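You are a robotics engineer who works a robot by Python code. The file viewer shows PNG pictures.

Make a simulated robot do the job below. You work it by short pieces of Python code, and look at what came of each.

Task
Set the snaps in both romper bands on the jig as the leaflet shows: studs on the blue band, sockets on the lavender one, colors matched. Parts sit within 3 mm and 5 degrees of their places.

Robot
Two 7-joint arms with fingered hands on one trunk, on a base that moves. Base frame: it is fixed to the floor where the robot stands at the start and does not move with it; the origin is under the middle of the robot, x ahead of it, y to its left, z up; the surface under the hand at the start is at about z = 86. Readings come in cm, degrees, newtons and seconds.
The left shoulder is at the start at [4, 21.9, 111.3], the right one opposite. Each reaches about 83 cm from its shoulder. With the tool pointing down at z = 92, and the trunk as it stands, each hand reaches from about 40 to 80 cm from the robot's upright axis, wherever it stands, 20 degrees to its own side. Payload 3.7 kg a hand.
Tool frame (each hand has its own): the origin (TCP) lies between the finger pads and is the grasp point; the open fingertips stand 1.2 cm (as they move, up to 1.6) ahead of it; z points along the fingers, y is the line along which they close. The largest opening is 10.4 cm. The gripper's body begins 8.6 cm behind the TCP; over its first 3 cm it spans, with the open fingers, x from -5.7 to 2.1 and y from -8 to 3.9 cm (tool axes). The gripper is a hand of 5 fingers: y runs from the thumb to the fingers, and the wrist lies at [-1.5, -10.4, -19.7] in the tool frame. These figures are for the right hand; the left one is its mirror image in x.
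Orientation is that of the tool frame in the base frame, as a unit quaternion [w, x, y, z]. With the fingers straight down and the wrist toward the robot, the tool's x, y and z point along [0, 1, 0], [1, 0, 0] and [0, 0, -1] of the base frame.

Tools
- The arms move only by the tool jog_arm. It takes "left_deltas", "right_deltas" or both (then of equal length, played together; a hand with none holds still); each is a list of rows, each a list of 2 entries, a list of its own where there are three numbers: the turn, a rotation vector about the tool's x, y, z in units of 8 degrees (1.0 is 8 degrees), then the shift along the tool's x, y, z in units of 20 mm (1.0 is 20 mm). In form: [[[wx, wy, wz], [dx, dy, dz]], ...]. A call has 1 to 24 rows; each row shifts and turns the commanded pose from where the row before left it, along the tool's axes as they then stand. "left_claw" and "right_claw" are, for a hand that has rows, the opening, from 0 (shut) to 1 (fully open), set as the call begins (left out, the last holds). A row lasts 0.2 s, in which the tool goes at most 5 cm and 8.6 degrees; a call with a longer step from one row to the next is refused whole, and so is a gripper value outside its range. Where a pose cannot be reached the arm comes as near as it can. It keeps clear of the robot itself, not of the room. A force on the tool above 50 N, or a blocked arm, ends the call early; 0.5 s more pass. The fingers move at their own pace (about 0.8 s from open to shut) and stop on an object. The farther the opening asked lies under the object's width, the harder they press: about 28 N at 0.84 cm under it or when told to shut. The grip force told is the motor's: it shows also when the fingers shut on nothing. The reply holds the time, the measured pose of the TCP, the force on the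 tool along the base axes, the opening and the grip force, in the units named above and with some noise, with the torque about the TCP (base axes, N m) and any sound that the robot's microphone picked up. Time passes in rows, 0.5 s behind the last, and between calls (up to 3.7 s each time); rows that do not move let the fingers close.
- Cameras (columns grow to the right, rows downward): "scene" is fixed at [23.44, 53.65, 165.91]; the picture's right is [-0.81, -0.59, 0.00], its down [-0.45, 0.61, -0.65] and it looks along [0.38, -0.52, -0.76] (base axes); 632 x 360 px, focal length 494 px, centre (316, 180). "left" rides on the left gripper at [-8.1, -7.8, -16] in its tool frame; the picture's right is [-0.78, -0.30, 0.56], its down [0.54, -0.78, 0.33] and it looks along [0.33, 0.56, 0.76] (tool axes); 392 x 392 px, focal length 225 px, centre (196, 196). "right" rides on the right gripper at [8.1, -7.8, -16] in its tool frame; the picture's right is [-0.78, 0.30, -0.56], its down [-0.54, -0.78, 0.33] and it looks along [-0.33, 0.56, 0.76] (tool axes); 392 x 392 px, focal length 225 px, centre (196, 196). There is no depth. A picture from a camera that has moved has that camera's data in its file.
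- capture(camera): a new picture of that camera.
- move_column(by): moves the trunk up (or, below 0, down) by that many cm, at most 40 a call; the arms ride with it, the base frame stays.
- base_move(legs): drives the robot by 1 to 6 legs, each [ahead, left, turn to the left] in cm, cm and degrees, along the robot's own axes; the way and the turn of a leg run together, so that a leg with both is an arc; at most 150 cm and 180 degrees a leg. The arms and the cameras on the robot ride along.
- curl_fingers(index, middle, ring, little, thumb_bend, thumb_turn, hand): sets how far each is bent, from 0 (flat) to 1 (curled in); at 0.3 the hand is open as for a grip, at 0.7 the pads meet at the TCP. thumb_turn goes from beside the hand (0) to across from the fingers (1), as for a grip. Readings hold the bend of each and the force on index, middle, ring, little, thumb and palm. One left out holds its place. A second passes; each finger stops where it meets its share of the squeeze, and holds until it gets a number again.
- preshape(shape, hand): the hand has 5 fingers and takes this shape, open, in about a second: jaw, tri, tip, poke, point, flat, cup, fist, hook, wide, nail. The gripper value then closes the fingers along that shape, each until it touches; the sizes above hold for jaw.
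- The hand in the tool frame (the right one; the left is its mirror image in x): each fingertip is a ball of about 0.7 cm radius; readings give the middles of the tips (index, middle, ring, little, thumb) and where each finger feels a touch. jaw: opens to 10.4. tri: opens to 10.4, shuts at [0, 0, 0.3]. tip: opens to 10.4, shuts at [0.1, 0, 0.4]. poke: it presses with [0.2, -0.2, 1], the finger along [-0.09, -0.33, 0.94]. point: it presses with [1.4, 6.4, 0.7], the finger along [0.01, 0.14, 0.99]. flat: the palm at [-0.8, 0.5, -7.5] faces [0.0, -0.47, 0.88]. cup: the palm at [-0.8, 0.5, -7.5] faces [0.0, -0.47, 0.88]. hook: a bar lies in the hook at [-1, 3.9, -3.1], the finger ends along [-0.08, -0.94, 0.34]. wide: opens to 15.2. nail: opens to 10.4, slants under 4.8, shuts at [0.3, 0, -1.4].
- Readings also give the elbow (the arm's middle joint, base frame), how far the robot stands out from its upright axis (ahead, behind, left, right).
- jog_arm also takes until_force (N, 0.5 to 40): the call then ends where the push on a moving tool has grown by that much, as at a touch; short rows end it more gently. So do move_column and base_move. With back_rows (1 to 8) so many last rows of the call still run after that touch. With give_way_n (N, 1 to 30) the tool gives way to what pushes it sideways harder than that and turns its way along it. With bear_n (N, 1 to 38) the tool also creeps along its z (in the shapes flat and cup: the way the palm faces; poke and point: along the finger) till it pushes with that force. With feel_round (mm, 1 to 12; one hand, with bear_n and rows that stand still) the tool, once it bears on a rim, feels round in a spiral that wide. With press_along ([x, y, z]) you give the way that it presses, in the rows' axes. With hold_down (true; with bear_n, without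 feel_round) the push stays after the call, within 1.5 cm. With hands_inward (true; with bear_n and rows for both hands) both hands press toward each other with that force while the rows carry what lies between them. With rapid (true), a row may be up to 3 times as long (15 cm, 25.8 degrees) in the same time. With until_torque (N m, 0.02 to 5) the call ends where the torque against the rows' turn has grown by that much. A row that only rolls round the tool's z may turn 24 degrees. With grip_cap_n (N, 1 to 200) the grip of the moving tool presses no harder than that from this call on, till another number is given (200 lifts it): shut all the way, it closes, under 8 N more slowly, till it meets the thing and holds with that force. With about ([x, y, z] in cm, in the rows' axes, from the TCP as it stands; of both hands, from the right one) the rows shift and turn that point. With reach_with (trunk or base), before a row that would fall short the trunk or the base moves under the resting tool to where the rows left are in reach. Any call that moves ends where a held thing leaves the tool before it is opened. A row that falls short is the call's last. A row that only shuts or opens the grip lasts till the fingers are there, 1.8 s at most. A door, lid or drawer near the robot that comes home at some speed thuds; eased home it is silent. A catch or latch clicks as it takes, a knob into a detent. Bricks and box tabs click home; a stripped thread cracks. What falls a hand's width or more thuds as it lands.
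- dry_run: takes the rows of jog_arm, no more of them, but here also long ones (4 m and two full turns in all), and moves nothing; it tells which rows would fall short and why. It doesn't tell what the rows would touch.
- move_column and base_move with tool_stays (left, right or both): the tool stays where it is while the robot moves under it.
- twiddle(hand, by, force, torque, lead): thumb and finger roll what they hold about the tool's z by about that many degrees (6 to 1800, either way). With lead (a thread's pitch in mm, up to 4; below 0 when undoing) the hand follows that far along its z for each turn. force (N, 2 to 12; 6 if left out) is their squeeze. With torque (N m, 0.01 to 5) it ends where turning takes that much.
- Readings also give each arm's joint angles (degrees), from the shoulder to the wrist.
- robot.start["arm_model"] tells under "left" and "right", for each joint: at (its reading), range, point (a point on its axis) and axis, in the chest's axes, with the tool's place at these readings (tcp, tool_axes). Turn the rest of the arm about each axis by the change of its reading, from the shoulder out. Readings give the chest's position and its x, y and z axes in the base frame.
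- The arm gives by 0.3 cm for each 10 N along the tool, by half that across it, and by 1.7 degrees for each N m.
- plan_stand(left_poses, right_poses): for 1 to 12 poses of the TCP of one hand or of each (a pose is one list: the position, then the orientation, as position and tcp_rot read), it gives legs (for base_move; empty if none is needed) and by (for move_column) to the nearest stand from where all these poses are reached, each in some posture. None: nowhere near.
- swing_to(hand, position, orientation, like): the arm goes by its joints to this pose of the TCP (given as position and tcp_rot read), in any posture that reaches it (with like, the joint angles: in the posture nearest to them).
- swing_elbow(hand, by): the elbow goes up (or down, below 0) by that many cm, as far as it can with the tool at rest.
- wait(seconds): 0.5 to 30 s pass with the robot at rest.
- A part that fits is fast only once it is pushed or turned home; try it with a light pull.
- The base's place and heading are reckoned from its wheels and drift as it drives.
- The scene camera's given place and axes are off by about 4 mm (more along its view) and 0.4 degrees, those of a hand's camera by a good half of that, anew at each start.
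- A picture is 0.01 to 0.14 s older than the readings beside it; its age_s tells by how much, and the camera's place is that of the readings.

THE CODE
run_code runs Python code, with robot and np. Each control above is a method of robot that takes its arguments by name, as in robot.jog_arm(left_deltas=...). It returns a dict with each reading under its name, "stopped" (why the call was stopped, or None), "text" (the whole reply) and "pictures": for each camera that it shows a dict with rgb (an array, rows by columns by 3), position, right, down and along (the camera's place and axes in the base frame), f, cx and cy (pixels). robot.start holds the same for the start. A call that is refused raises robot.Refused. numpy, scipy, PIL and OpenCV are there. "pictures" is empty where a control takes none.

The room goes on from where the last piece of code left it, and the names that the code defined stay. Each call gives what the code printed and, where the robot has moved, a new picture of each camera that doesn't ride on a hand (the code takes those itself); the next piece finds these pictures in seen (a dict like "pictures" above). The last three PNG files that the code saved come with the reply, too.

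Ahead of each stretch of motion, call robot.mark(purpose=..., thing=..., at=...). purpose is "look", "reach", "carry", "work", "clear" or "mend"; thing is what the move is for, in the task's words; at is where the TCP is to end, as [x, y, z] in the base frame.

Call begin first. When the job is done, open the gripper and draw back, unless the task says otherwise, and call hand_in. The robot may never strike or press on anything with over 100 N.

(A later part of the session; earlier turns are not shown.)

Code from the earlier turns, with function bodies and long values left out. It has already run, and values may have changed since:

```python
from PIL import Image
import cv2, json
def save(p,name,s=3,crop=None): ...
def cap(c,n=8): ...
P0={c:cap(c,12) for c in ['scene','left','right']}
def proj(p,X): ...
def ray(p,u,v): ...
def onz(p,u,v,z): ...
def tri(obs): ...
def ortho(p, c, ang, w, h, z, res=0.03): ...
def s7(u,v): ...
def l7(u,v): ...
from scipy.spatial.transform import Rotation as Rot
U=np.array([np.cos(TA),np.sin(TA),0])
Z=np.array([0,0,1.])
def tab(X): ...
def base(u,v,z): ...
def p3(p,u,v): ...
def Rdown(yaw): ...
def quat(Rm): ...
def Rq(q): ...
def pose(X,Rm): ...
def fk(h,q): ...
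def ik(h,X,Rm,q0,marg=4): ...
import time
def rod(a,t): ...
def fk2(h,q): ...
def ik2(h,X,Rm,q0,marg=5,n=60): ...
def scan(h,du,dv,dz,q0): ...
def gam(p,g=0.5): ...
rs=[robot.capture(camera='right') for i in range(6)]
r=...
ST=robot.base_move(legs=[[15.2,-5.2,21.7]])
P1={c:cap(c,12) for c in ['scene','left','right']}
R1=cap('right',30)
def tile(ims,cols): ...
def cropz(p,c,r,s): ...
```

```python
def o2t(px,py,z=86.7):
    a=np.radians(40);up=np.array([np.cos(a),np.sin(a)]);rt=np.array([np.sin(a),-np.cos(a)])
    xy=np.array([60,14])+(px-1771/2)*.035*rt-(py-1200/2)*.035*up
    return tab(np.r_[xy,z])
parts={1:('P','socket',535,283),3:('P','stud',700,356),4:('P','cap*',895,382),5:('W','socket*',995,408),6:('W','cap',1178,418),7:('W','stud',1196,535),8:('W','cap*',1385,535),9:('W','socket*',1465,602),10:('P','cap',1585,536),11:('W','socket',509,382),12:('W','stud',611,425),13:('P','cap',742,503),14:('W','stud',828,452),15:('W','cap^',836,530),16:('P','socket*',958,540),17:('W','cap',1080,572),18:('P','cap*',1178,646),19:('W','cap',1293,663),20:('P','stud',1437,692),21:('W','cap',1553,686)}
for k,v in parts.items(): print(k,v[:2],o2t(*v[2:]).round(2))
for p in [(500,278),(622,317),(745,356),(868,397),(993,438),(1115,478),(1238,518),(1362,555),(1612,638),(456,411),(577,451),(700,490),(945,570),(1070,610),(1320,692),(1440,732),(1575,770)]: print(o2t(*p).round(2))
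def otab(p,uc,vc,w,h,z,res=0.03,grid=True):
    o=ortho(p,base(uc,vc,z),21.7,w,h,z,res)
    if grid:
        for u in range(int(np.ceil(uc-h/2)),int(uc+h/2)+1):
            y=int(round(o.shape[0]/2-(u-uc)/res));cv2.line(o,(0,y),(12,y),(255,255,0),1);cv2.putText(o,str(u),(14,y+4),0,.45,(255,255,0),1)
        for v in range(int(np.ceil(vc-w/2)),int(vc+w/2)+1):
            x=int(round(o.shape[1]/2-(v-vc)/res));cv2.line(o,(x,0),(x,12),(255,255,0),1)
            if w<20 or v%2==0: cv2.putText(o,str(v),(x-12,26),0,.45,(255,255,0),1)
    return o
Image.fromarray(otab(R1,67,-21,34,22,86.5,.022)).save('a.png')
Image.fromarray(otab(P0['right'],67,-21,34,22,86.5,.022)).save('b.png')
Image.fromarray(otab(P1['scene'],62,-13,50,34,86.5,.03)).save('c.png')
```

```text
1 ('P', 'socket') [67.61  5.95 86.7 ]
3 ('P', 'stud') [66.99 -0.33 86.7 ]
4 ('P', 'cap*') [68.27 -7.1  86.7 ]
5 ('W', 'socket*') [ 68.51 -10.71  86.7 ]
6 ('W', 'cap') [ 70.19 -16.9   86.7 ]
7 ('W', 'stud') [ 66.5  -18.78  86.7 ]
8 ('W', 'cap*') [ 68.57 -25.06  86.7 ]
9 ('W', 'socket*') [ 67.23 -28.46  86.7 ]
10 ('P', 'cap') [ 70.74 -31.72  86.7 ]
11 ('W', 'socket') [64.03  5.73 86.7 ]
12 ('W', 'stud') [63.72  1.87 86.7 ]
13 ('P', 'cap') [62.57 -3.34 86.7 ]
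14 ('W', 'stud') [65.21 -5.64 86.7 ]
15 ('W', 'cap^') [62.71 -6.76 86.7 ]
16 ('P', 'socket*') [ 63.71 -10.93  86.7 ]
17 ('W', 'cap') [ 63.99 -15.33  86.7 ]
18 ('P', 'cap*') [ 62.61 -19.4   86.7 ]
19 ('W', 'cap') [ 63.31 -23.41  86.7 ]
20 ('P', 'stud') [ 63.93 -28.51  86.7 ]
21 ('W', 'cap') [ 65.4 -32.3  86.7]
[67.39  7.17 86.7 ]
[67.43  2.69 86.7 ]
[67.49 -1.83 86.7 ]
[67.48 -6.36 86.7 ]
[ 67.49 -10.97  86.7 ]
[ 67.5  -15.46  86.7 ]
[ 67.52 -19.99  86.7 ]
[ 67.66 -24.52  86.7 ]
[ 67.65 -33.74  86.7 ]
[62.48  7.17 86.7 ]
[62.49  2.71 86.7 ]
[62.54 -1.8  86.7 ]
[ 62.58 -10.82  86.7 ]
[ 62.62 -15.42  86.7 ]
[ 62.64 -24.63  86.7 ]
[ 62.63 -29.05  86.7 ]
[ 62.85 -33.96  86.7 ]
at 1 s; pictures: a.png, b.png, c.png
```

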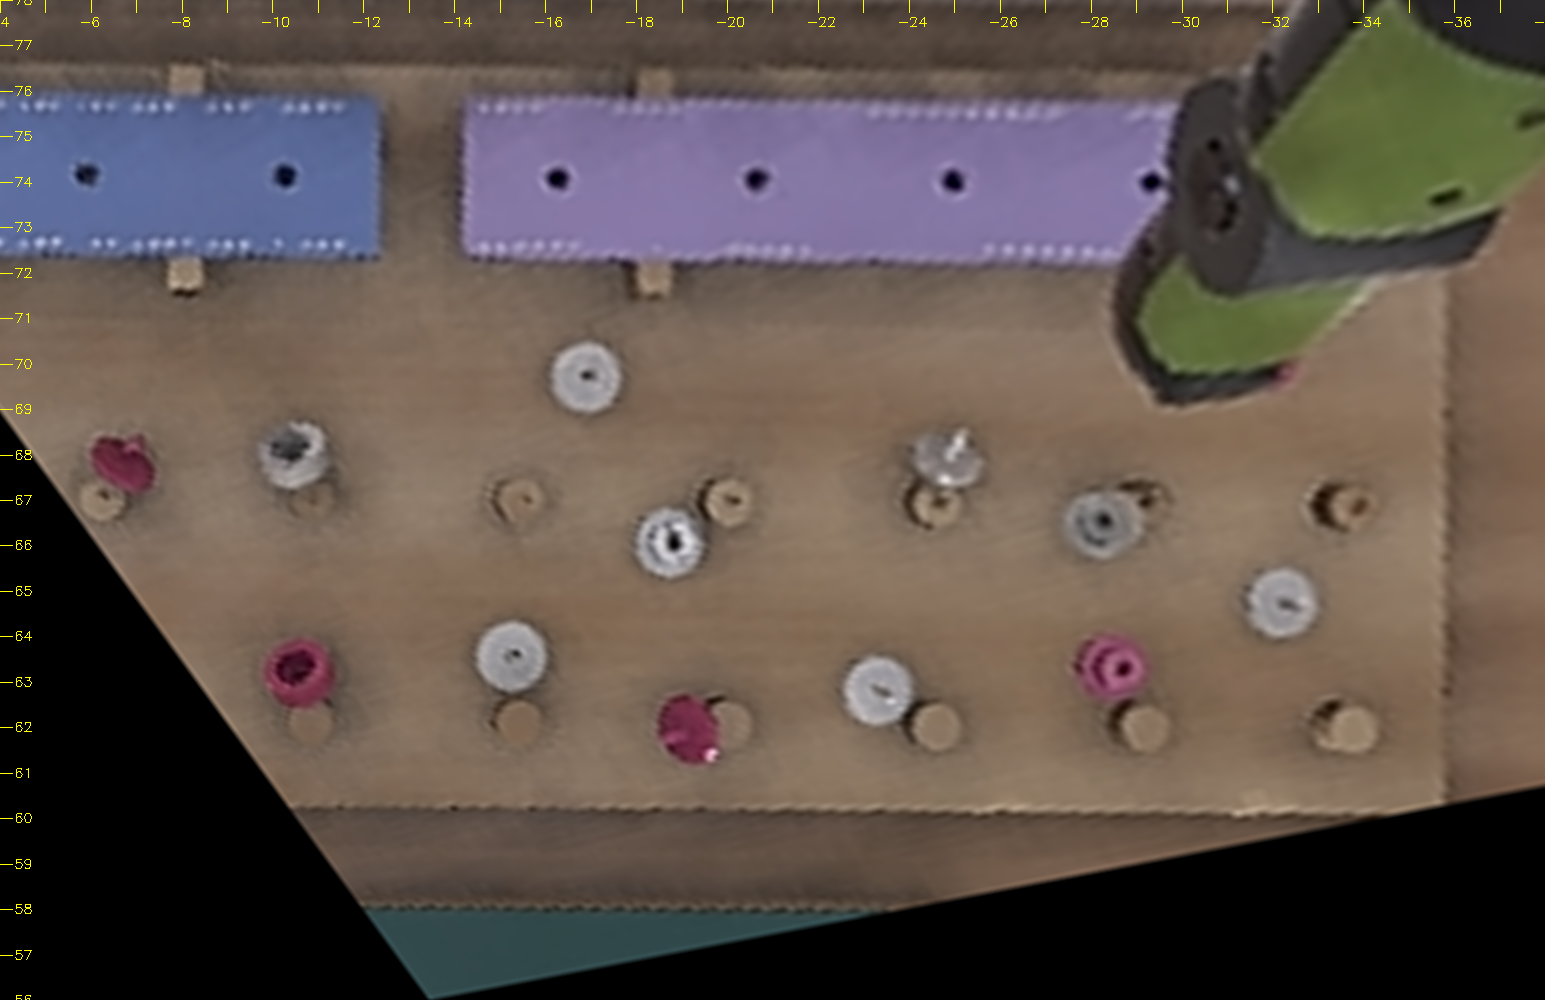

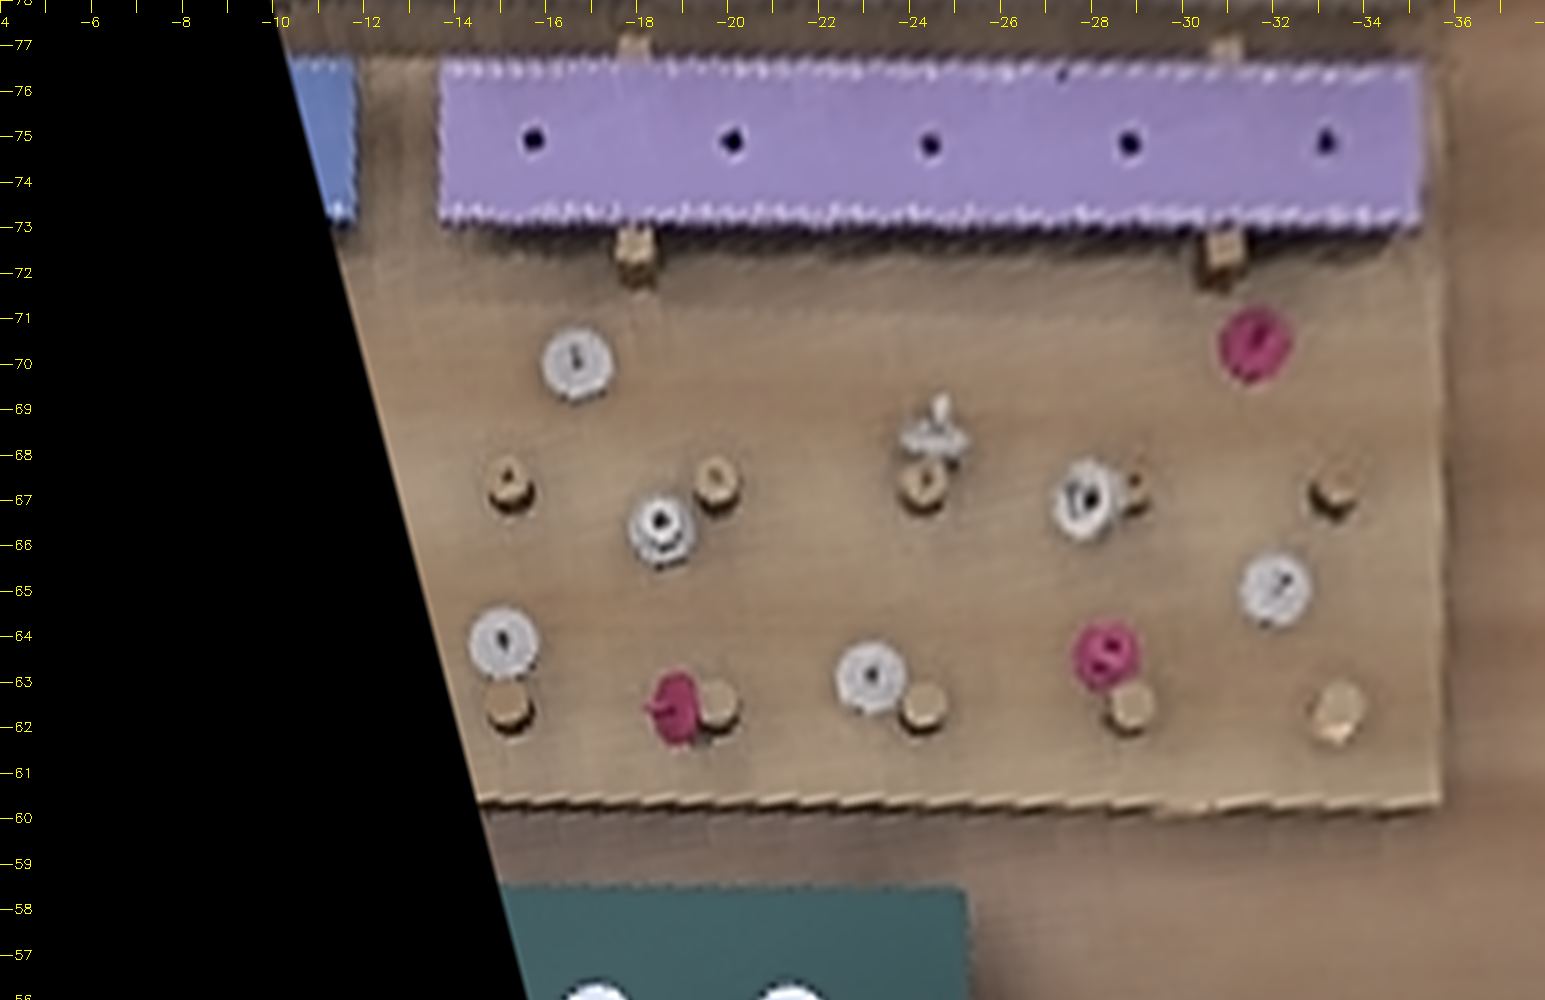

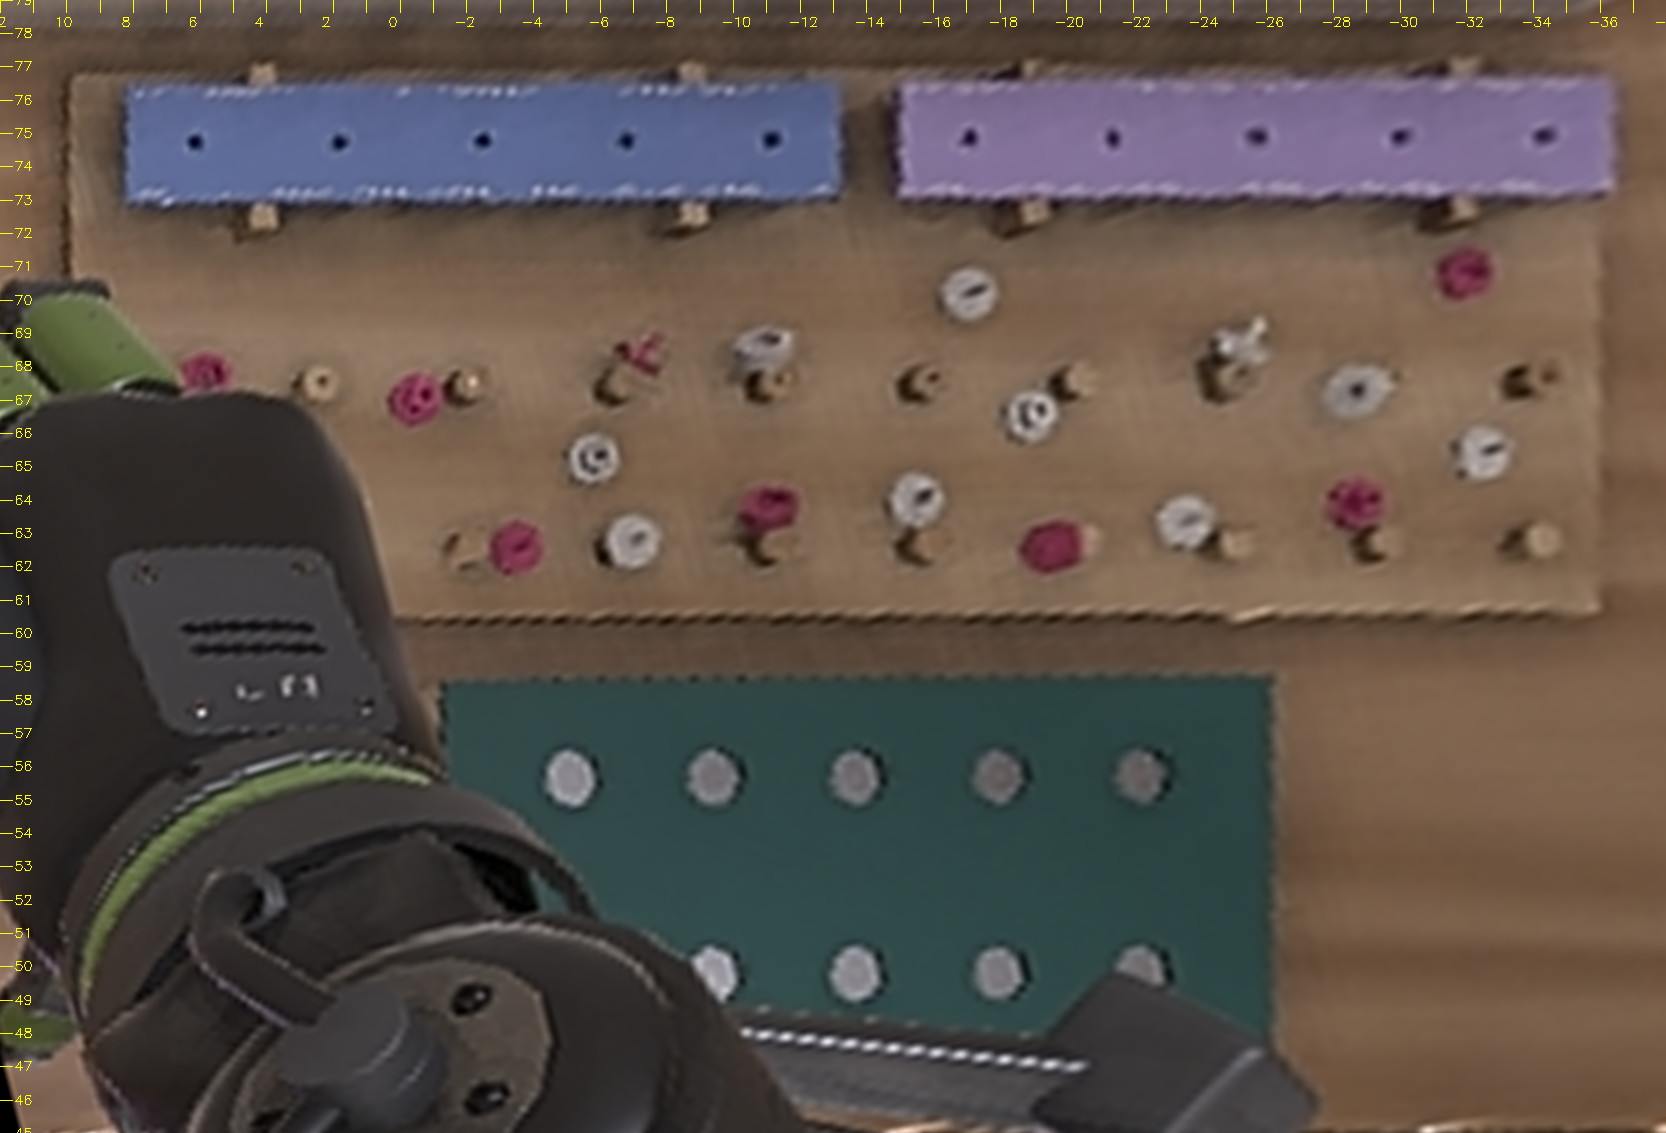

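```python
LAST=dict(ST)
def Ry(yaw): return Rdown(21.7+yaw)
def cur(h): return np.array(LAST[h+'_position'],float),Rq(LAST[h+'_tcp_rot'])
def upd(r):
    for k,v in r.items():
        if k!='pictures': LAST[k]=v
    return r
def rows_from(p0,R0,poses):
    rows=[];p,Rm=p0,R0
    for p1,R1_ in poses:
        w=Rot.from_matrix(Rm.T@R1_).as_rotvec(degrees=True)/8;d=Rm.T@(p1-p)/2
        rows.append([[float(x) for x in w],[float(x) for x in d]]);p,Rm=p1,R1_
    return rows
def interp(p0,R0,wps,step=3.5,astep=7.5,ease=True,nmin=1):
    # wps: list of (pos,R); poses along the polyline, eased at both ends
    pts=[(p0,R0)]+list(wps);c=[0]
    for a,b in zip(pts[:-1],pts[1:]):
        c.append(c[-1]+max(np.linalg.norm(b[0]-a[0])/step,np.degrees(Rot.from_matrix(a[1].T@b[1]).magnitude())/astep,1e-6))
    T=c[-1]
    if ease and T>2:
        n=int(np.ceil(T+1));w=np.ones(n);w[0]=w[-1]=.5;s=np.cumsum(w)/w.sum()*T
    else:
        n=max(nmin,int(np.ceil(T)));s=np.arange(1,n+1)/n*T
    out=[]
    for x in s:
        i=min(max(np.searchsorted(c,x-1e-9)-1,0),len(pts)-2);f=(x-c[i])/(c[i+1]-c[i]);a,b=pts[i],pts[i+1]
        out.append((a[0]+(b[0]-a[0])*f,a[1]@Rot.from_rotvec(Rot.from_matrix(a[1].T@b[1]).as_rotvec()*f).as_matrix()))
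    return out
def ypr(Rm):
    y=tab(Rm[:,1]);z=tab(Rm[:,2]);return np.degrees(np.arctan2(y[1],y[0])).round(2),np.degrees(z[:2]).round(2)
def rep(h):
    p,Rm=cur(h)
    print(h,'t',LAST['t'],'uvz',tab(p).round(2),'yaw,tilt',*ypr(Rm),'F',tab(np.array(LAST[h+'_wrist_force'])).round(1),'open',LAST[h+'_opening'],'grip',LAST[h+'_finger_force'],'ff',LAST[h+'_finger forces'],'stop',LAST['stopped'])
    print('  tips',LAST[h+'_fingertips'][0],LAST[h+'_fingertips'][4],'q',LAST[h+'_joint angles'])
    known=('t:','left_','right_','trunk travel','robot x','stands out','chest ')
    for l in LAST['text'].split('\n'):
        if not l.startswith(known) or 'touch' in l: print('  >>',l)
def go(h,wps,claw=None,step=3.5,astep=7.5,ease=True,nmin=1,still=0,dry=False,quiet=False,**kw):
    p0,R0=cur(h);poses=interp(p0,R0,wps,step,astep,ease,nmin);rows=rows_from(p0,R0,poses)+[[[0,0,0],[0,0,0]]]*still
    if dry: return robot.dry_run(**{h+'_deltas':rows})['text']
    a={h+'_deltas':rows}
    if claw is not None:a[h+'_claw']=float(claw)
    r=upd(robot.jog_arm(**a,**kw))
    if not quiet: rep(h)
    return r
def mark(p,t,X): robot.mark(purpose=p,thing=t,at=[float(x) for x in X])
tg=base(64.8,-32.2,94)
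print(go('right',[(tg,Ry(0))],dry=True))
mark('reach','white cap',tg)
r=upd(robot.preshape(shape='nail',hand='right'));print(r['text'])
r=go('right',[(tg,Ry(0))],claw=0.27)
print(r['text'],r['pictures'].keys())
R2=cap('right',12);save(R2,'a.png',4)
```

```text
every row is in reach
right fingertips at the last pose, as now bent (base frame): [[77.0, -3.4, 93.9], [77.7, -4.9, 93.8], [78.4, -6.5, 94.2], [78.7, -8.0, 96.1], [66.4, -8.3, 94.0]]
t: 2.3
left_position: [40.67, 38.86, 113.44]
left_tcp_rot: [0.001, 0.561, 0.828, -0.001]
left_wrist_force: [-0.4, 0.0, -0.4]
left_moment: [-0.01, 0.0, -0.03]
left_opening: 10.35
left_finger_force: 0.2
left_shape: jaw
left_bend: [0.3, 0.3, 0.3, 0.3, 0.3, 0.97]
left_finger forces: [0.1, 0.1, 0.0, 0.0, 0.0, 0.0]
left_fingertips: [[-0.6, 5.8, 0.31], [1.13, 5.85, 0.38], [2.78, 5.97, 0.02], [4.36, 5.69, -1.88], [0.03, -5.92, 0.25]]
left_joint angles: [0.1, 118.7, 32.7, 121.6, 105.9, -72.0, 45.8]
left_elbow: [3.17, 45.33, 127.75]
right_position: [75.35, 10.45, 112.23]
right_tcp_rot: [0.0, 0.562, 0.827, -0.001]
right_wrist_force: [-0.3, 0.0, 0.4]
right_moment: [-0.01, 0.01, 0.01]
right_opening: 10.31
right_finger_force: 0.1
right_shape: nail
right_bend: [0.31, 0.9, 0.92, 0.92, 0.3, 0.97]
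right_finger forces: [0.1, 0.0, 0.0, 0.1, 0.0, 0.1]
right_fingertips: [[0.14, 5.86, 0.37], [-0.93, -0.43, -4.15], [-2.48, -0.83, -5.0], [-3.61, -0.91, -5.59], [-0.04, -5.9, 0.16]]
right_joint angles: [98.3, 20.4, -62.0, 74.7, -120.6, 97.9, -134.5]
right_elbow: [58.82, -18.85, 116.49]
trunk travel left (down, up): [-35.0, 12.1]
robot x, y, heading: [15.98, -1.89, 21.8]
stands out: [66.6, 37.4, 57.2, 39.0]
chest position: [16.05, -2.06, 111.1]
chest axes: [[0.9299, 0.3678, -0.0009], [-0.3678, 0.9299, -0.0012], [0.0004, 0.0014, 1.0]]
right t 5.1 uvz [ 64.88 -32.44  93.89] yaw,tilt -0.1 [-0.16  0.03] F [-0.1 -0.4 -1. ] open 2.73 grip 0.0 ff [0.1, 0.0, 0.0, 0.1, 0.1, 0.0] stop None
  tips [0.27, 2.08, -1.36] [0.23, -2.15, -1.47] q [72.1, 57.2, -62.7, 113.9, -123.4, 82.1, -128.0]
  >> right joints allow a turn about the tool's z of: [320.0, -30.0]
t: 5.1
left_position: [40.69, 38.73, 113.44]
left_tcp_rot: [0.0, 0.561, 0.828, -0.002]
left_wrist_force: [-0.9, -0.2, -1.1]
left_moment: [0.03, 0.01, -0.05]
left_opening: 10.35
left_finger_force: 0.1
left_shape: jaw
left_bend: [0.3, 0.3, 0.3, 0.3, 0.3, 0.97]
left_finger forces: [0.1, 0.0, 0.0, 0.0, 0.0, 0.0]
left_fingertips: [[-0.6, 5.8, 0.31], [1.13, 5.85, 0.38], [2.78, 5.97, 0.02], [4.36, 5.69, -1.88], [0.03, -5.92, 0.25]]
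left_joint angles: [-0.1, 118.8, 32.7, 121.5, 105.9, -71.9, 45.8]
left_elbow: [3.17, 45.33, 127.75]
right_position: [72.28, -6.15, 93.89]
right_tcp_rot: [-0.001, 0.562, 0.827, -0.001]
right_wrist_force: [0.0, -0.4, -1.0]
right_moment: [0.0, 0.03, 0.01]
right_opening: 2.73
right_finger_force: 0.0
right_shape: nail
right_bend: [0.71, 0.93, 0.95, 0.96, 0.5, 1.0]
right_finger forces: [0.1, 0.0, 0.0, 0.1, 0.1, 0.0]
right_fingertips: [[0.27, 2.08, -1.36], [-0.9, -0.41, -4.7], [-2.49, -0.74, -5.55], [-3.74, -0.79, -6.12], [0.23, -2.15, -1.47]]
right_joint angles: [72.1, 57.2, -62.7, 113.9, -123.4, 82.1, -128.0]
right_elbow: [53.88, -38.5, 106.61]
right joints allow a turn about the tool's z of: [320.0, -30.0]
trunk travel left (down, up): [-35.0, 12.1]
robot x, y, heading: [15.97, -1.89, 21.8]
stands out: [57.2, 37.4, 57.1, 55.0]
chest position: [16.07, -2.13, 111.18]
chest axes: [[0.9299, 0.3677, -0.0009], [-0.3677, 0.9299, -0.0001], [0.0008, 0.0005, 1.0]] dict_keys([])
at 5 s; pictures: scene, a.png
```

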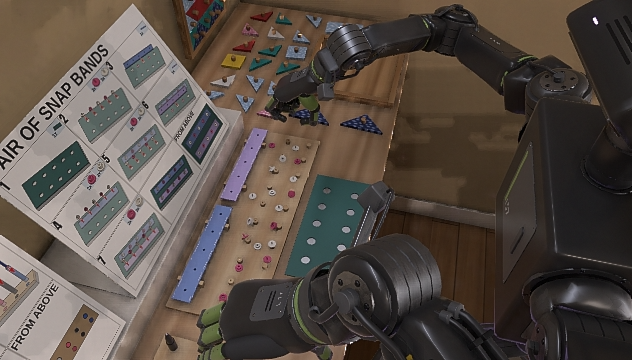

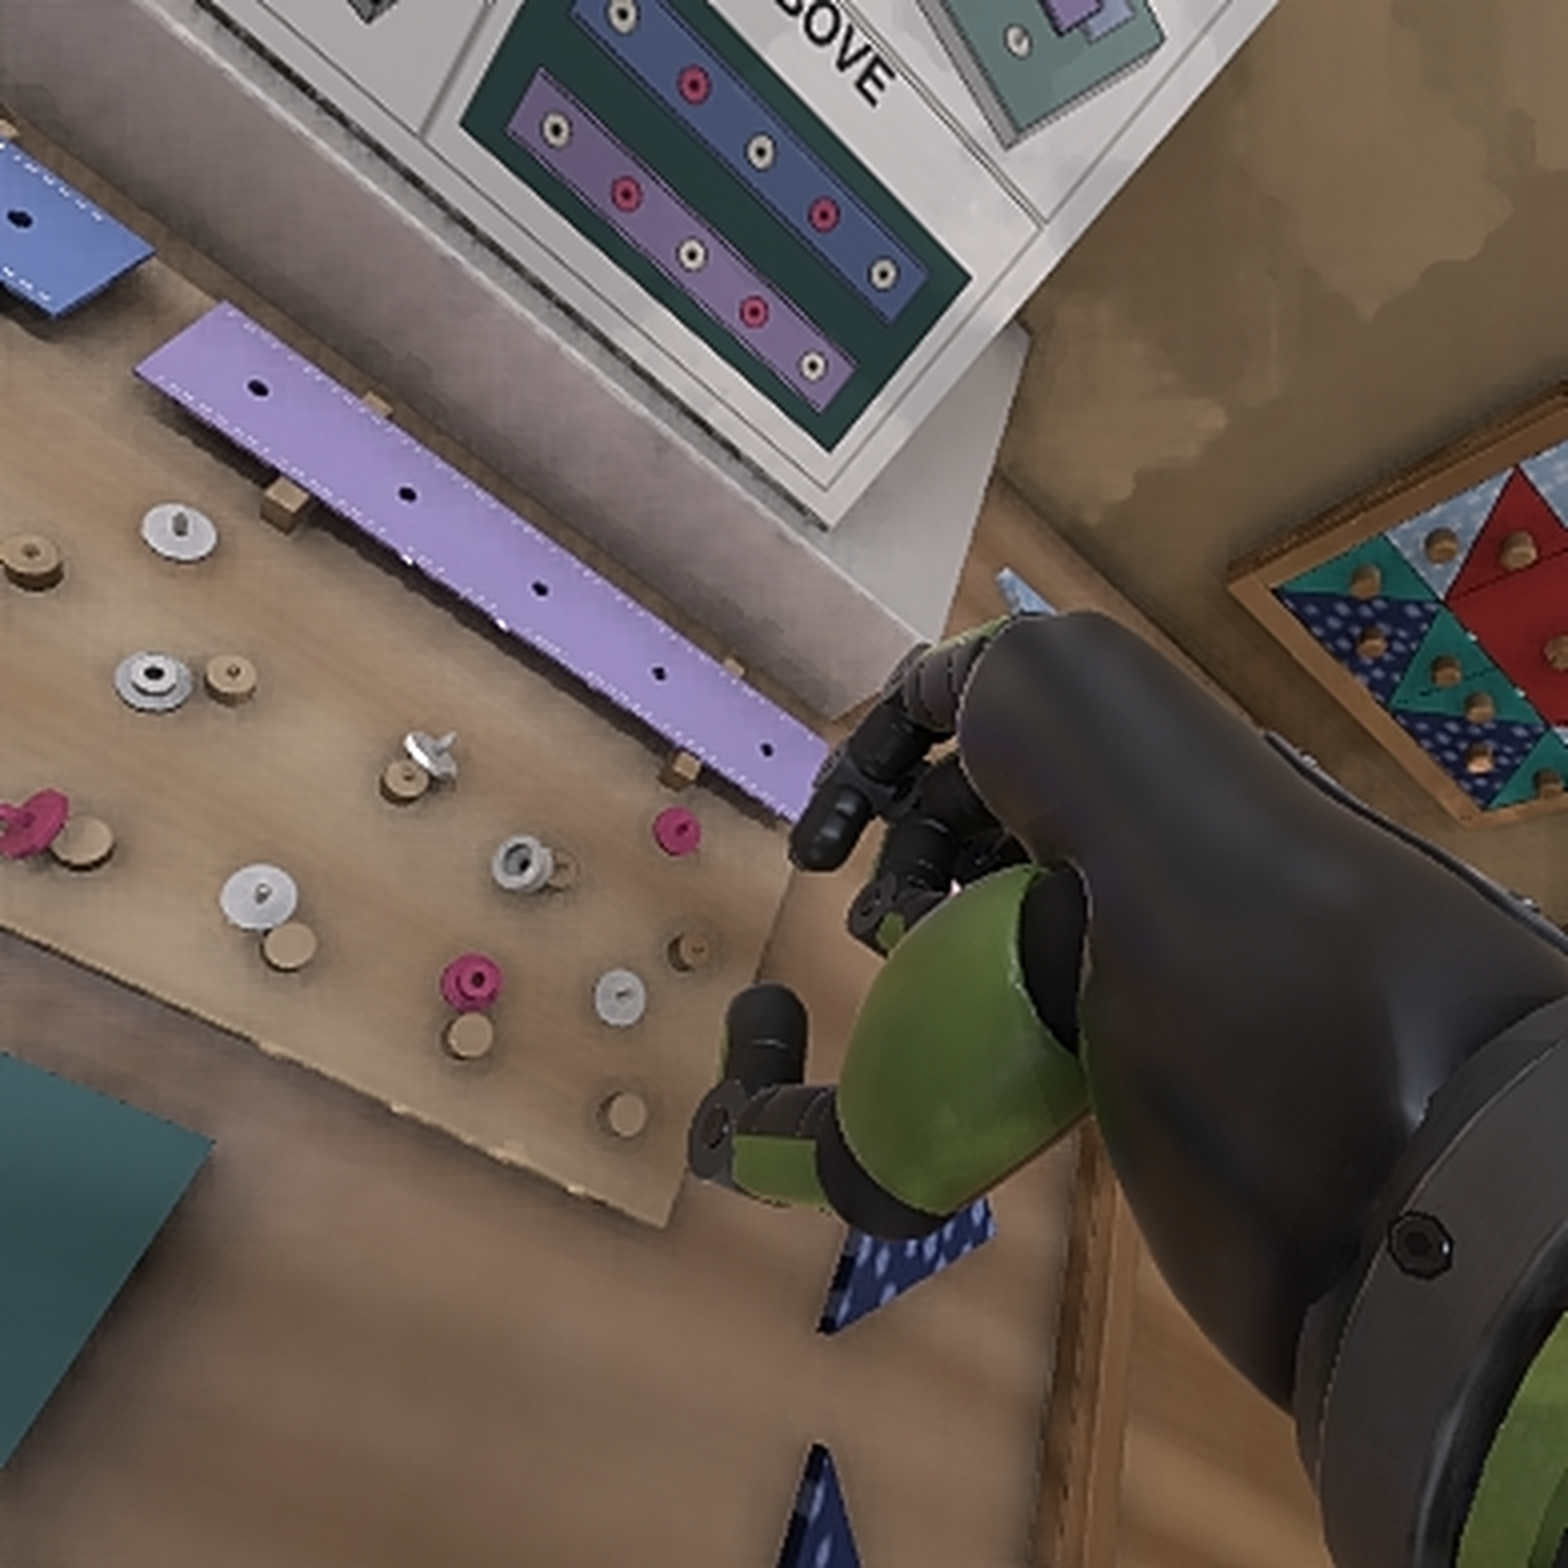

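```python
S2=cap('scene',10)
def overlay(p,c,r,s,pts=(),circ=(),curves=(),g=1.0):
    o=cropz(p,c,r,s)
    if g!=1:o=(255*(o/255.)**g).astype(np.uint8)
    o=np.ascontiguousarray(o)
    def px(X): return (proj(p,X)-np.array(c))*s+r*s-.5
    for X,col in pts:
        q=px(X);cv2.drawMarker(o,(int(round(q[0])),int(round(q[1]))),col,cv2.MARKER_CROSS,14,1)
    for X,rad,col in circ:
        q=px(X);d=(X-p['position'])@p['along'];cv2.circle(o,(int(round(q[0])),int(round(q[1]))),int(rad*p['f']/d*s),col,1)
    for C,col in curves:
        cv2.polylines(o,[np.round(px(C)*16).astype(np.int32)],False,col,1,cv2.LINE_AA,4)
    return o
p,Rm=cur('right');tips=[p+Rm@np.array(LAST['right_fingertips'][i]) for i in (0,4)]
Image.fromarray(overlay(R2,proj(R2,p+Rm@np.array([.25,0,-1.4])),70,10,circ=[(t,.7,(255,255,0)) for t in tips],g=.6)).save('a.png')
Image.fromarray(overlay(S2,proj(S2,p+Rm@np.array([.25,0,-3])),40,16,circ=[(t,.7,(255,255,0)) for t in tips],g=.6)).save('b.png')
Image.fromarray(otab(R2,67,-25,26,20,86.5,.02)).save('c.png')
```

```text
at 5 s; pictures: a.png, b.png, c.png
```

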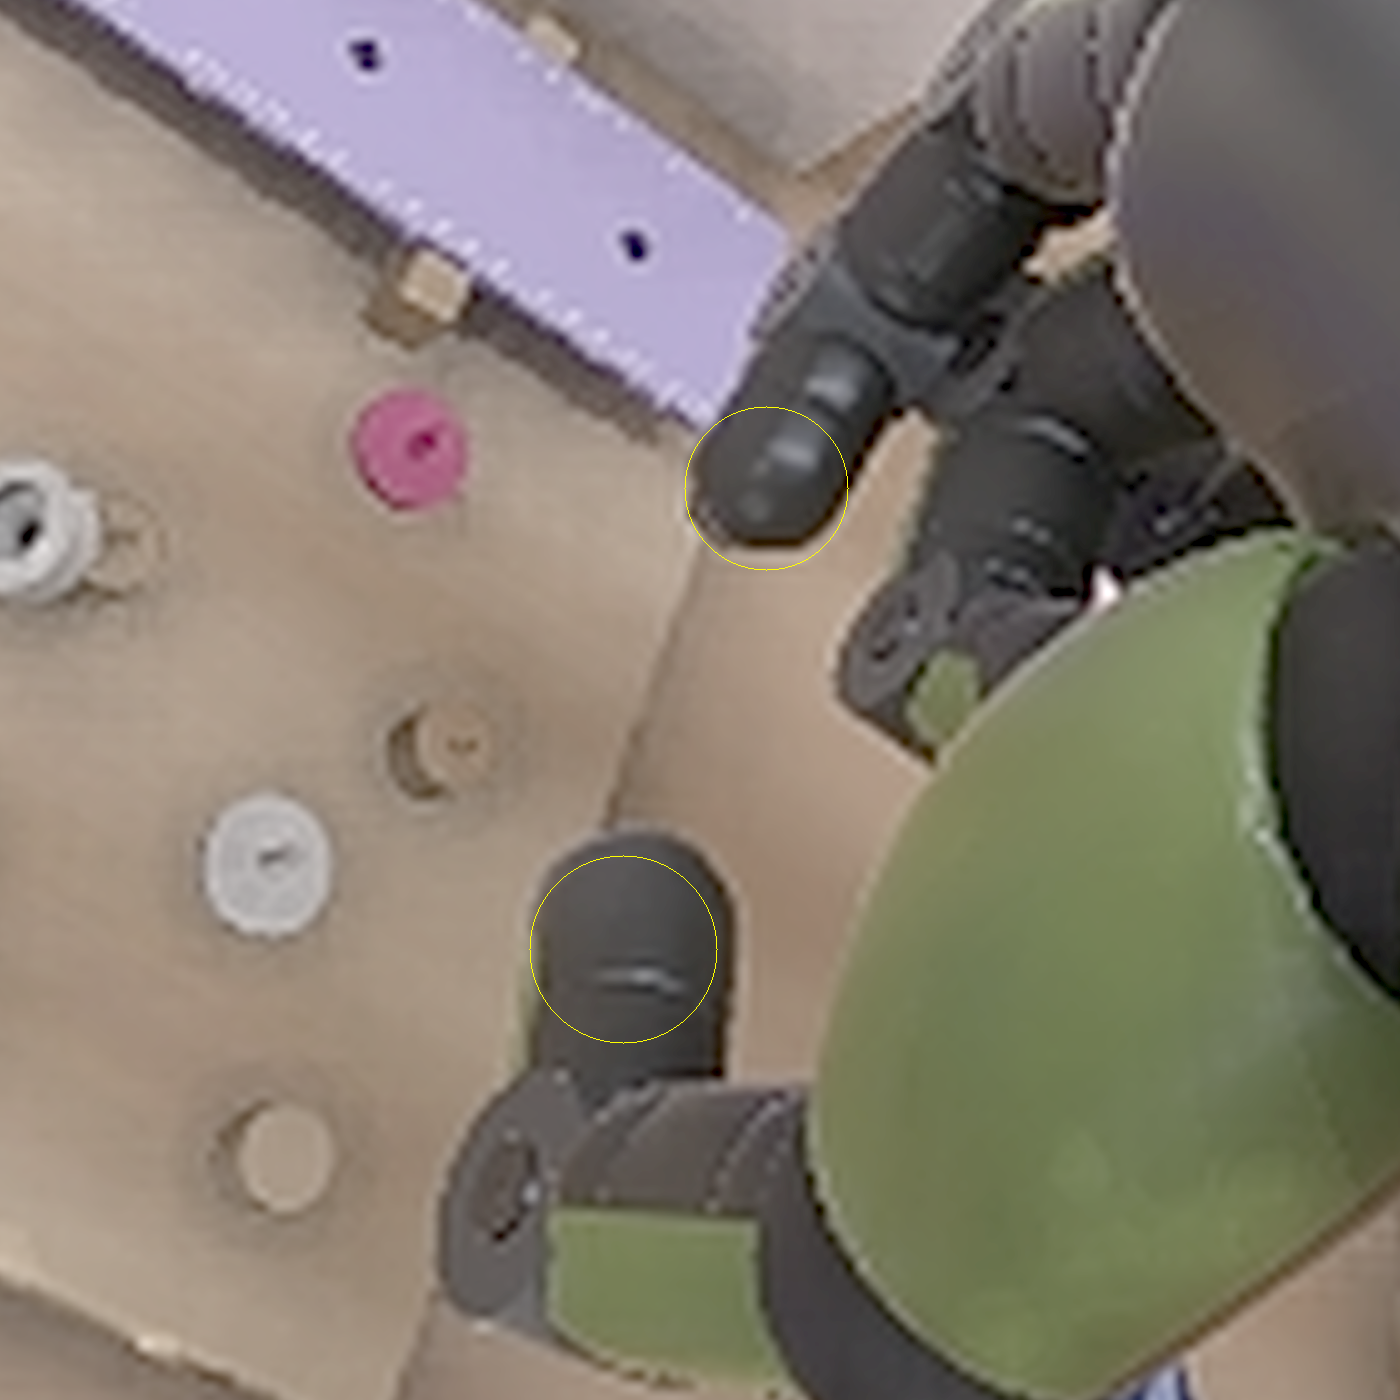

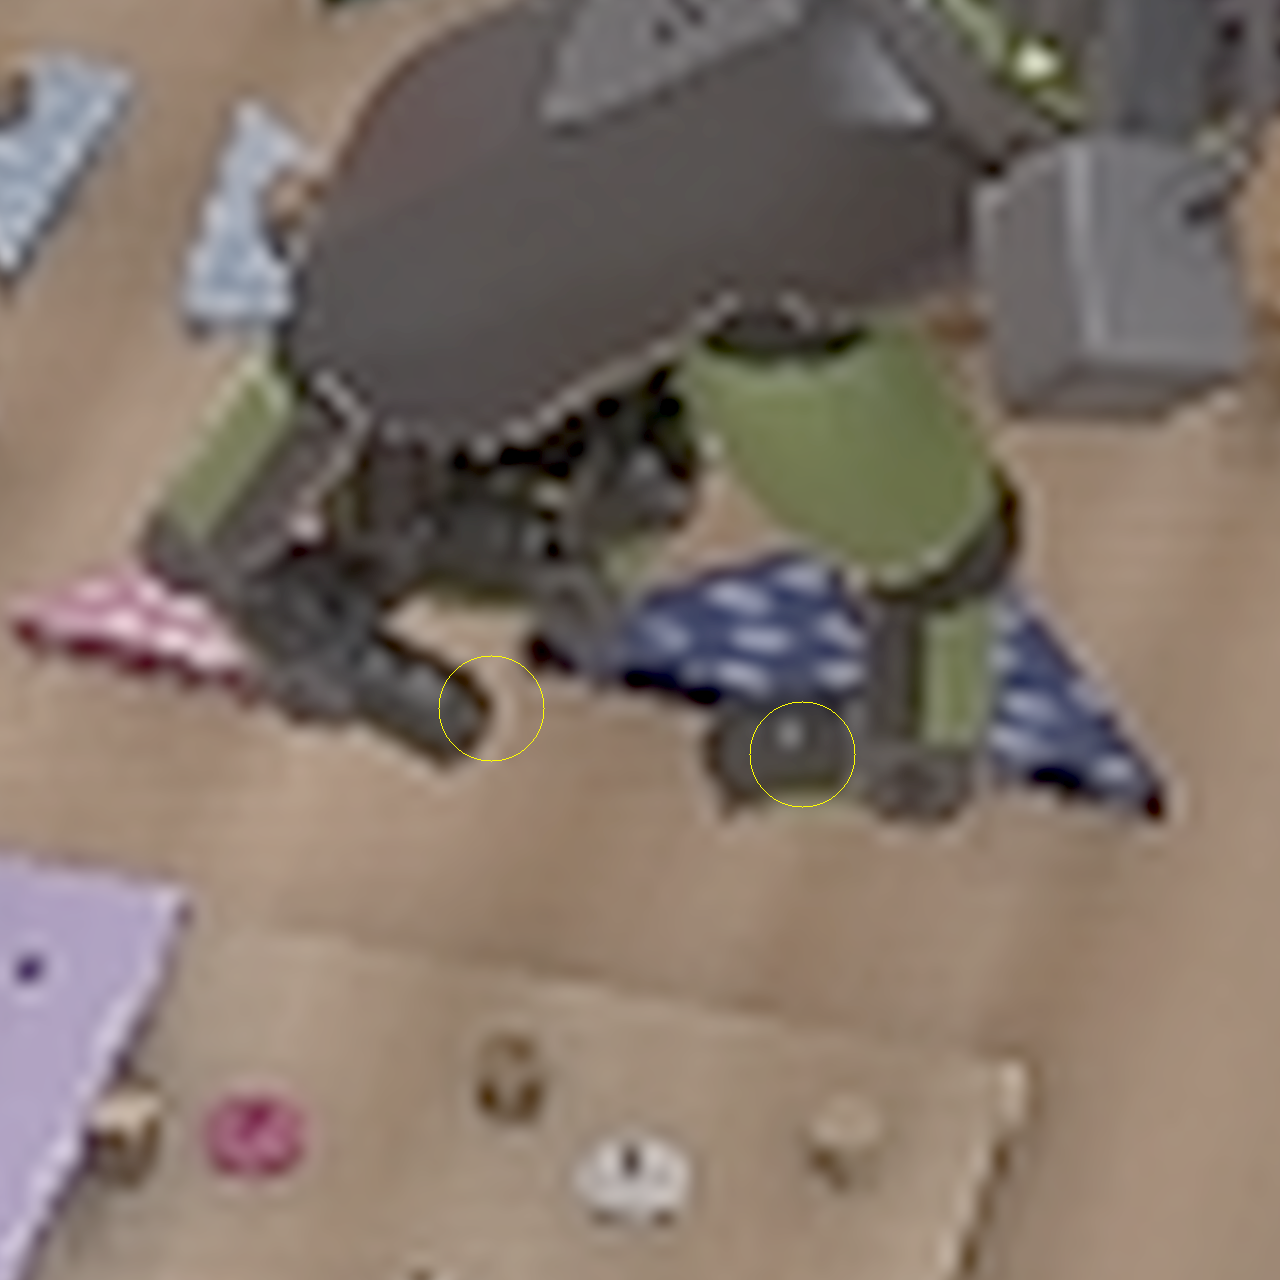

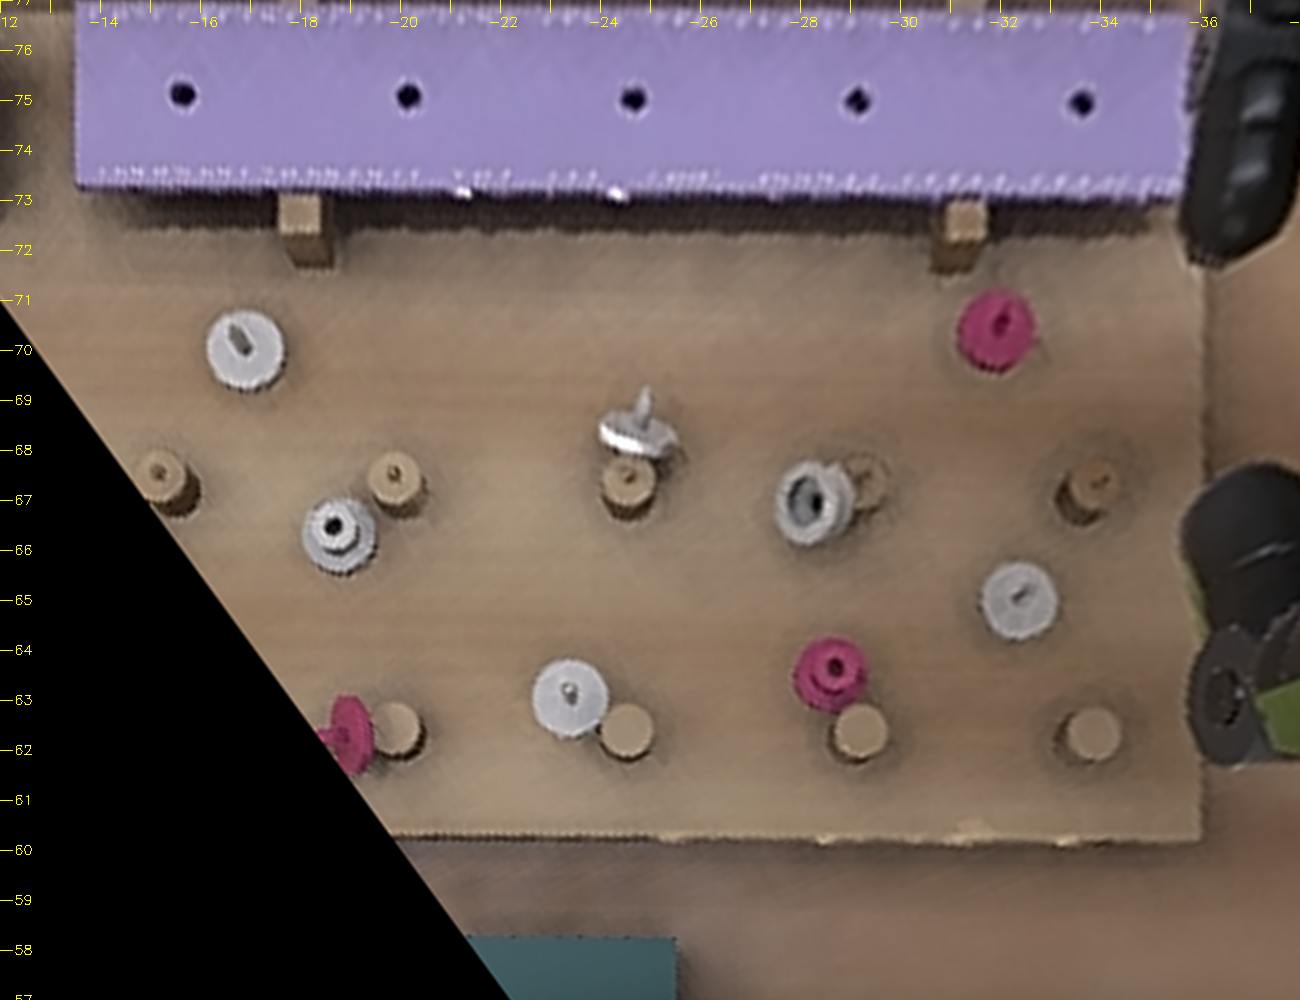

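```python
import os; print(os.cpu_count())
from scipy.ndimage import gaussian_filter
from scipy.optimize import minimize
# a shape: list of ('d',z,r0,r1) flat rings and ('c',r,z0,z1) cylinder walls, about its axis; origin at the bottom centre
def shape(kind,d=None):
    d={**DIM[kind],**(d or {})}
    if kind=='cap': return [('d',d['t'],0,d['r']),('c',d['r'],0,d['t']),('c',d['rp'],d['t'],d['h']),('d',d['h'],0,d['rp']),('d',0,0,d['r'])]
    if kind=='stud': return [('d',d['t'],d['rb'],d['r']),('c',d['r'],0,d['t']),('c',d['rb'],d['t'],d['h']),('d',d['h'],d['ri'],d['rb']),('c',d['ri'],0,d['h']),('d',0,0,d['r'])]
    if kind=='socket': return [('d',d['h'],d['rb'],d['r']),('c',d['r'],0,d['h']),('c',d['rb'],d['t'],d['h']),('d',d['t'],d['ri'],d['rb']),('c',d['ri'],0,d['t']),('d',0,0,d['r'])]
    if kind=='peg': return [('d',d['h'],0,d['r']),('c',d['r'],0,d['h'])]
    if kind=='pocket': return [('c',d['r'],-d['h'],0),('d',-d['h'],0,d['r']),('d',0,d['r'],9)]
    if kind=='hole': return [('d',0,0,d['r'])]
DIM=dict(cap=dict(r=.77,t=.18,rp=.12,h=.8),stud=dict(r=.72,t=.2,rb=.42,h=.5,ri=.16),socket=dict(r=.72,t=.15,rb=.43,h=.42,ri=.16),peg=dict(r=.52,h=.6),pocket=dict(r=.82,h=.2),hole=dict(r=.23))
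def frame(n):
    n=n/np.linalg.norm(n);a=U-n*(U@n);a/=np.linalg.norm(a);return np.stack([a,np.cross(n,a),n],1)
def cast(o,D,sh):
    T=np.full(len(D),1e9);I=np.full(len(D),-1)
    a=D[:,0]**2+D[:,1]**2;b=o[0]*D[:,0]+o[1]*D[:,1];c0=o[0]**2+o[1]**2
    for k,s in enumerate(sh):
        if s[0]=='d':
            t=(s[1]-o[2])/D[:,2];r2=c0+2*b*t+a*t*t;m=(r2>=s[2]**2)&(r2<=s[3]**2)&(t<T)&(t>0);T[m]=t[m];I[m]=k
        else:
            q=b*b-a*(c0-s[1]**2);ok=q>0;sq=np.sqrt(np.where(ok,q,0))
            for sg in(-1,1):
                t=(-b+sg*sq)/a;z=o[2]+t*D[:,2];m=ok&(z>=s[2])&(z<=s[3])&(t<T);T[m]=t[m];I[m]=k
    return T,I
class Patch:
    def __init__(s,p,X,rad,maskf=None,ss=4,sig=.55):
        s.p=p;c=proj(p,X);d=(X-p['position'])@p['along'];cosv=d/np.linalg.norm(X-p['position'])
        r=int(np.ceil(rad*p['f']/d/cosv))+1;Hh,W=p['rgb'].shape[:2]
        s.x0,s.y0=max(int(c[0])-r,0),max(int(c[1])-r,0);s.x1,s.y1=min(int(c[0])+r+2,W),min(int(c[1])+r+2,Hh)
        s.im=p['rgb'][s.y0:s.y1,s.x0:s.x1].astype(float);s.h,s.w=s.im.shape[:2];s.ss=ss;s.sig=sig
        gx=s.x0+(np.arange(s.w*ss)+.5)/ss-.5;gy=s.y0+(np.arange(s.h*ss)+.5)/ss-.5
        rs=np.random.RandomState(0);uu,vv=np.meshgrid(gx,gy);uu=uu+(rs.rand(*uu.shape)-.5)/ss;vv=vv+(rs.rand(*uu.shape)-.5)/ss
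        D=p['along']+p['right']*((uu.ravel()-p['cx'])/p['f'])[:,None]+p['down']*((vv.ravel()-p['cy'])/p['f'])[:,None]
        s.D=D/np.linalg.norm(D,axis=1)[:,None]
        Dc=s.D.reshape(s.h,ss,s.w,ss,3).mean((1,3));w=X-p['position']
        s.mask=np.linalg.norm(np.cross(Dc,w),axis=-1)/np.linalg.norm(Dc,axis=-1)<rad
        if maskf is not None: s.mask&=maskf(s)
        xx,yy=np.meshgrid(np.linspace(-1,1,s.w),np.linspace(-1,1,s.h));s.xx,s.yy=xx,yy;s.wt=np.ones(s.mask.sum())
    def down(s,a): return cv2.GaussianBlur(cv2.resize(a.reshape(s.h*s.ss,s.w*s.ss).astype(np.float32),(s.w,s.h),interpolation=cv2.INTER_AREA),(5,5),s.sig,borderType=cv2.BORDER_REPLICATE)
    def basis(s,objs):
        T=np.full(len(s.D),1e9);I=np.full(len(s.D),-1);A=np.zeros(len(s.D));k0=0;cyl=[]
        for X,n,sh in objs:
            F=frame(n);o=F.T@(s.p['position']-X);D=s.D@F;t,i=cast(o,D,sh);m=t<T
            T[m]=t[m];I[m]=i[m]+k0;A[m]=np.arctan2(o[1]+t[m]*D[m,1],o[0]+t[m]*D[m,0]);k0+=len(sh);cyl+=[x[0]=='c' for x in sh]
        bg=s.down(I<0);B=[bg,bg*s.xx,bg*s.yy]
        if bg.max()>0:
            hal=cv2.GaussianBlur(1-bg,(0,0),2.5)*bg;B+=[hal,hal*s.xx,hal*s.yy]
        for k in range(k0):
            m=I==k
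            if m.sum()<3: continue
            B.append(s.down(m))
            if cyl[k]: B+=[s.down(m*np.cos(A)),s.down(m*np.sin(A))]
        return np.stack(B,-1)
    def res(s,objs,full=False):
        B=s.basis(objs);Bm=B[s.mask]*s.wt[:,None];Y=s.im[s.mask]*s.wt[:,None]
        C=np.linalg.solve(Bm.T@Bm+2e-3*np.eye(Bm.shape[1]),Bm.T@Y)
        if full: return B@C
        return (Bm@C-Y).ravel()
    def reweight(s,objs,c=14):
        e=np.linalg.norm((s.res(objs,True)-s.im)[s.mask],axis=1)/np.sqrt(3);s.wt=1/np.sqrt(1+(e/c)**2)
    def view(s,objs,k=10):
        m=np.clip(s.res(objs,True),0,255)*s.mask[...,None]
        return cv2.resize(np.hstack([s.im,m]).astype(np.uint8),None,fx=k,fy=k,interpolation=cv2.INTER_CUBIC)
def gn(f,x0,steps,it=8,cb=None):
    x=np.array(x0,float);steps=np.array(steps,float)
    for i in range(it):
        if cb and i in(3,5): cb(x)
        r=f(x);J=np.stack([(f(x+np.eye(len(x))[k]*steps[k])-f(x-np.eye(len(x))[k]*steps[k]))/2 for k in range(len(x))],1)
        Hs=J.T@J;dx=-np.linalg.solve(Hs+1e-4*np.diag(np.diag(Hs))+1e-6*np.eye(len(x)),J.T@r)
        dx*=min(1,6/np.abs(dx).max());best=(r@r,0)
        for a in(.5,1,1.8):
            rr=f(x+a*dx*steps)
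            if rr@rr<best[0]:best=(rr@rr,a)
        x=x+best[1]*dx*steps
        if best[1]==0 and i>5:break
    return x,np.sqrt(best[0]/len(r))
def fitflat(p,kind,uv,z,rad=1.15,maskf=None,free=(),others=(),it=8):
    pt=Patch(p,base(*uv,z+(.2 if kind in('cap','stud','socket','peg') else 0)),rad,maskf)
    def ob(x): return [(base(x[0],x[1],z),Z,shape(kind,dict(zip(free,x[2:]))))]+list(others)
    x,e=gn(lambda x:pt.res(ob(x)),list(uv)+[DIM[kind][k] for k in free],[.025]*(2+len(free)),it,lambda x:pt.reweight(ob(x)))
    return x,e,pt.view(ob(x))
t0=time.time();ims=[]
for kind,uv,fr in [('cap',(64.95,-32.3),('r','t','h','rp')),('cap',(70,-16.9),('r','t','h','rp')),('cap',(70.3,-31.85),('r','t','h','rp')),('stud',(66.25,-18.8),('r','t','h','rb','ri')),('peg',(67.1,-15.4),('r','h')),('peg',(62.2,-33.6),('r','h'))]:
    x,e,v=fitflat(R2,kind,uv,86.3,free=fr);print(kind,x.round(3),round(e,1));ims.append(v)
print(time.time()-t0);Image.fromarray(tile(ims,2)).save('a.png')
```

```text
2
cap [ 65.006 -32.388   0.777   0.154   0.8     0.115] 5.3
cap [ 70.055 -16.873   0.79    0.124   0.742   0.134] 6.5
cap [ 7.0346e+01 -3.1888e+01  7.0700e-01  1.0900e-01  7.3000e-01  1.6000e-02] 6.3
stud [ 66.255 -18.798   0.716   0.316   0.611   0.403   0.228] 8.0
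peg [ 67.242 -15.417   0.513   0.773] 6.2
peg [ 62.242 -33.718   0.538   0.61 ] 4.2
2.053192377090454
at 5 s; pictures: a.png
```

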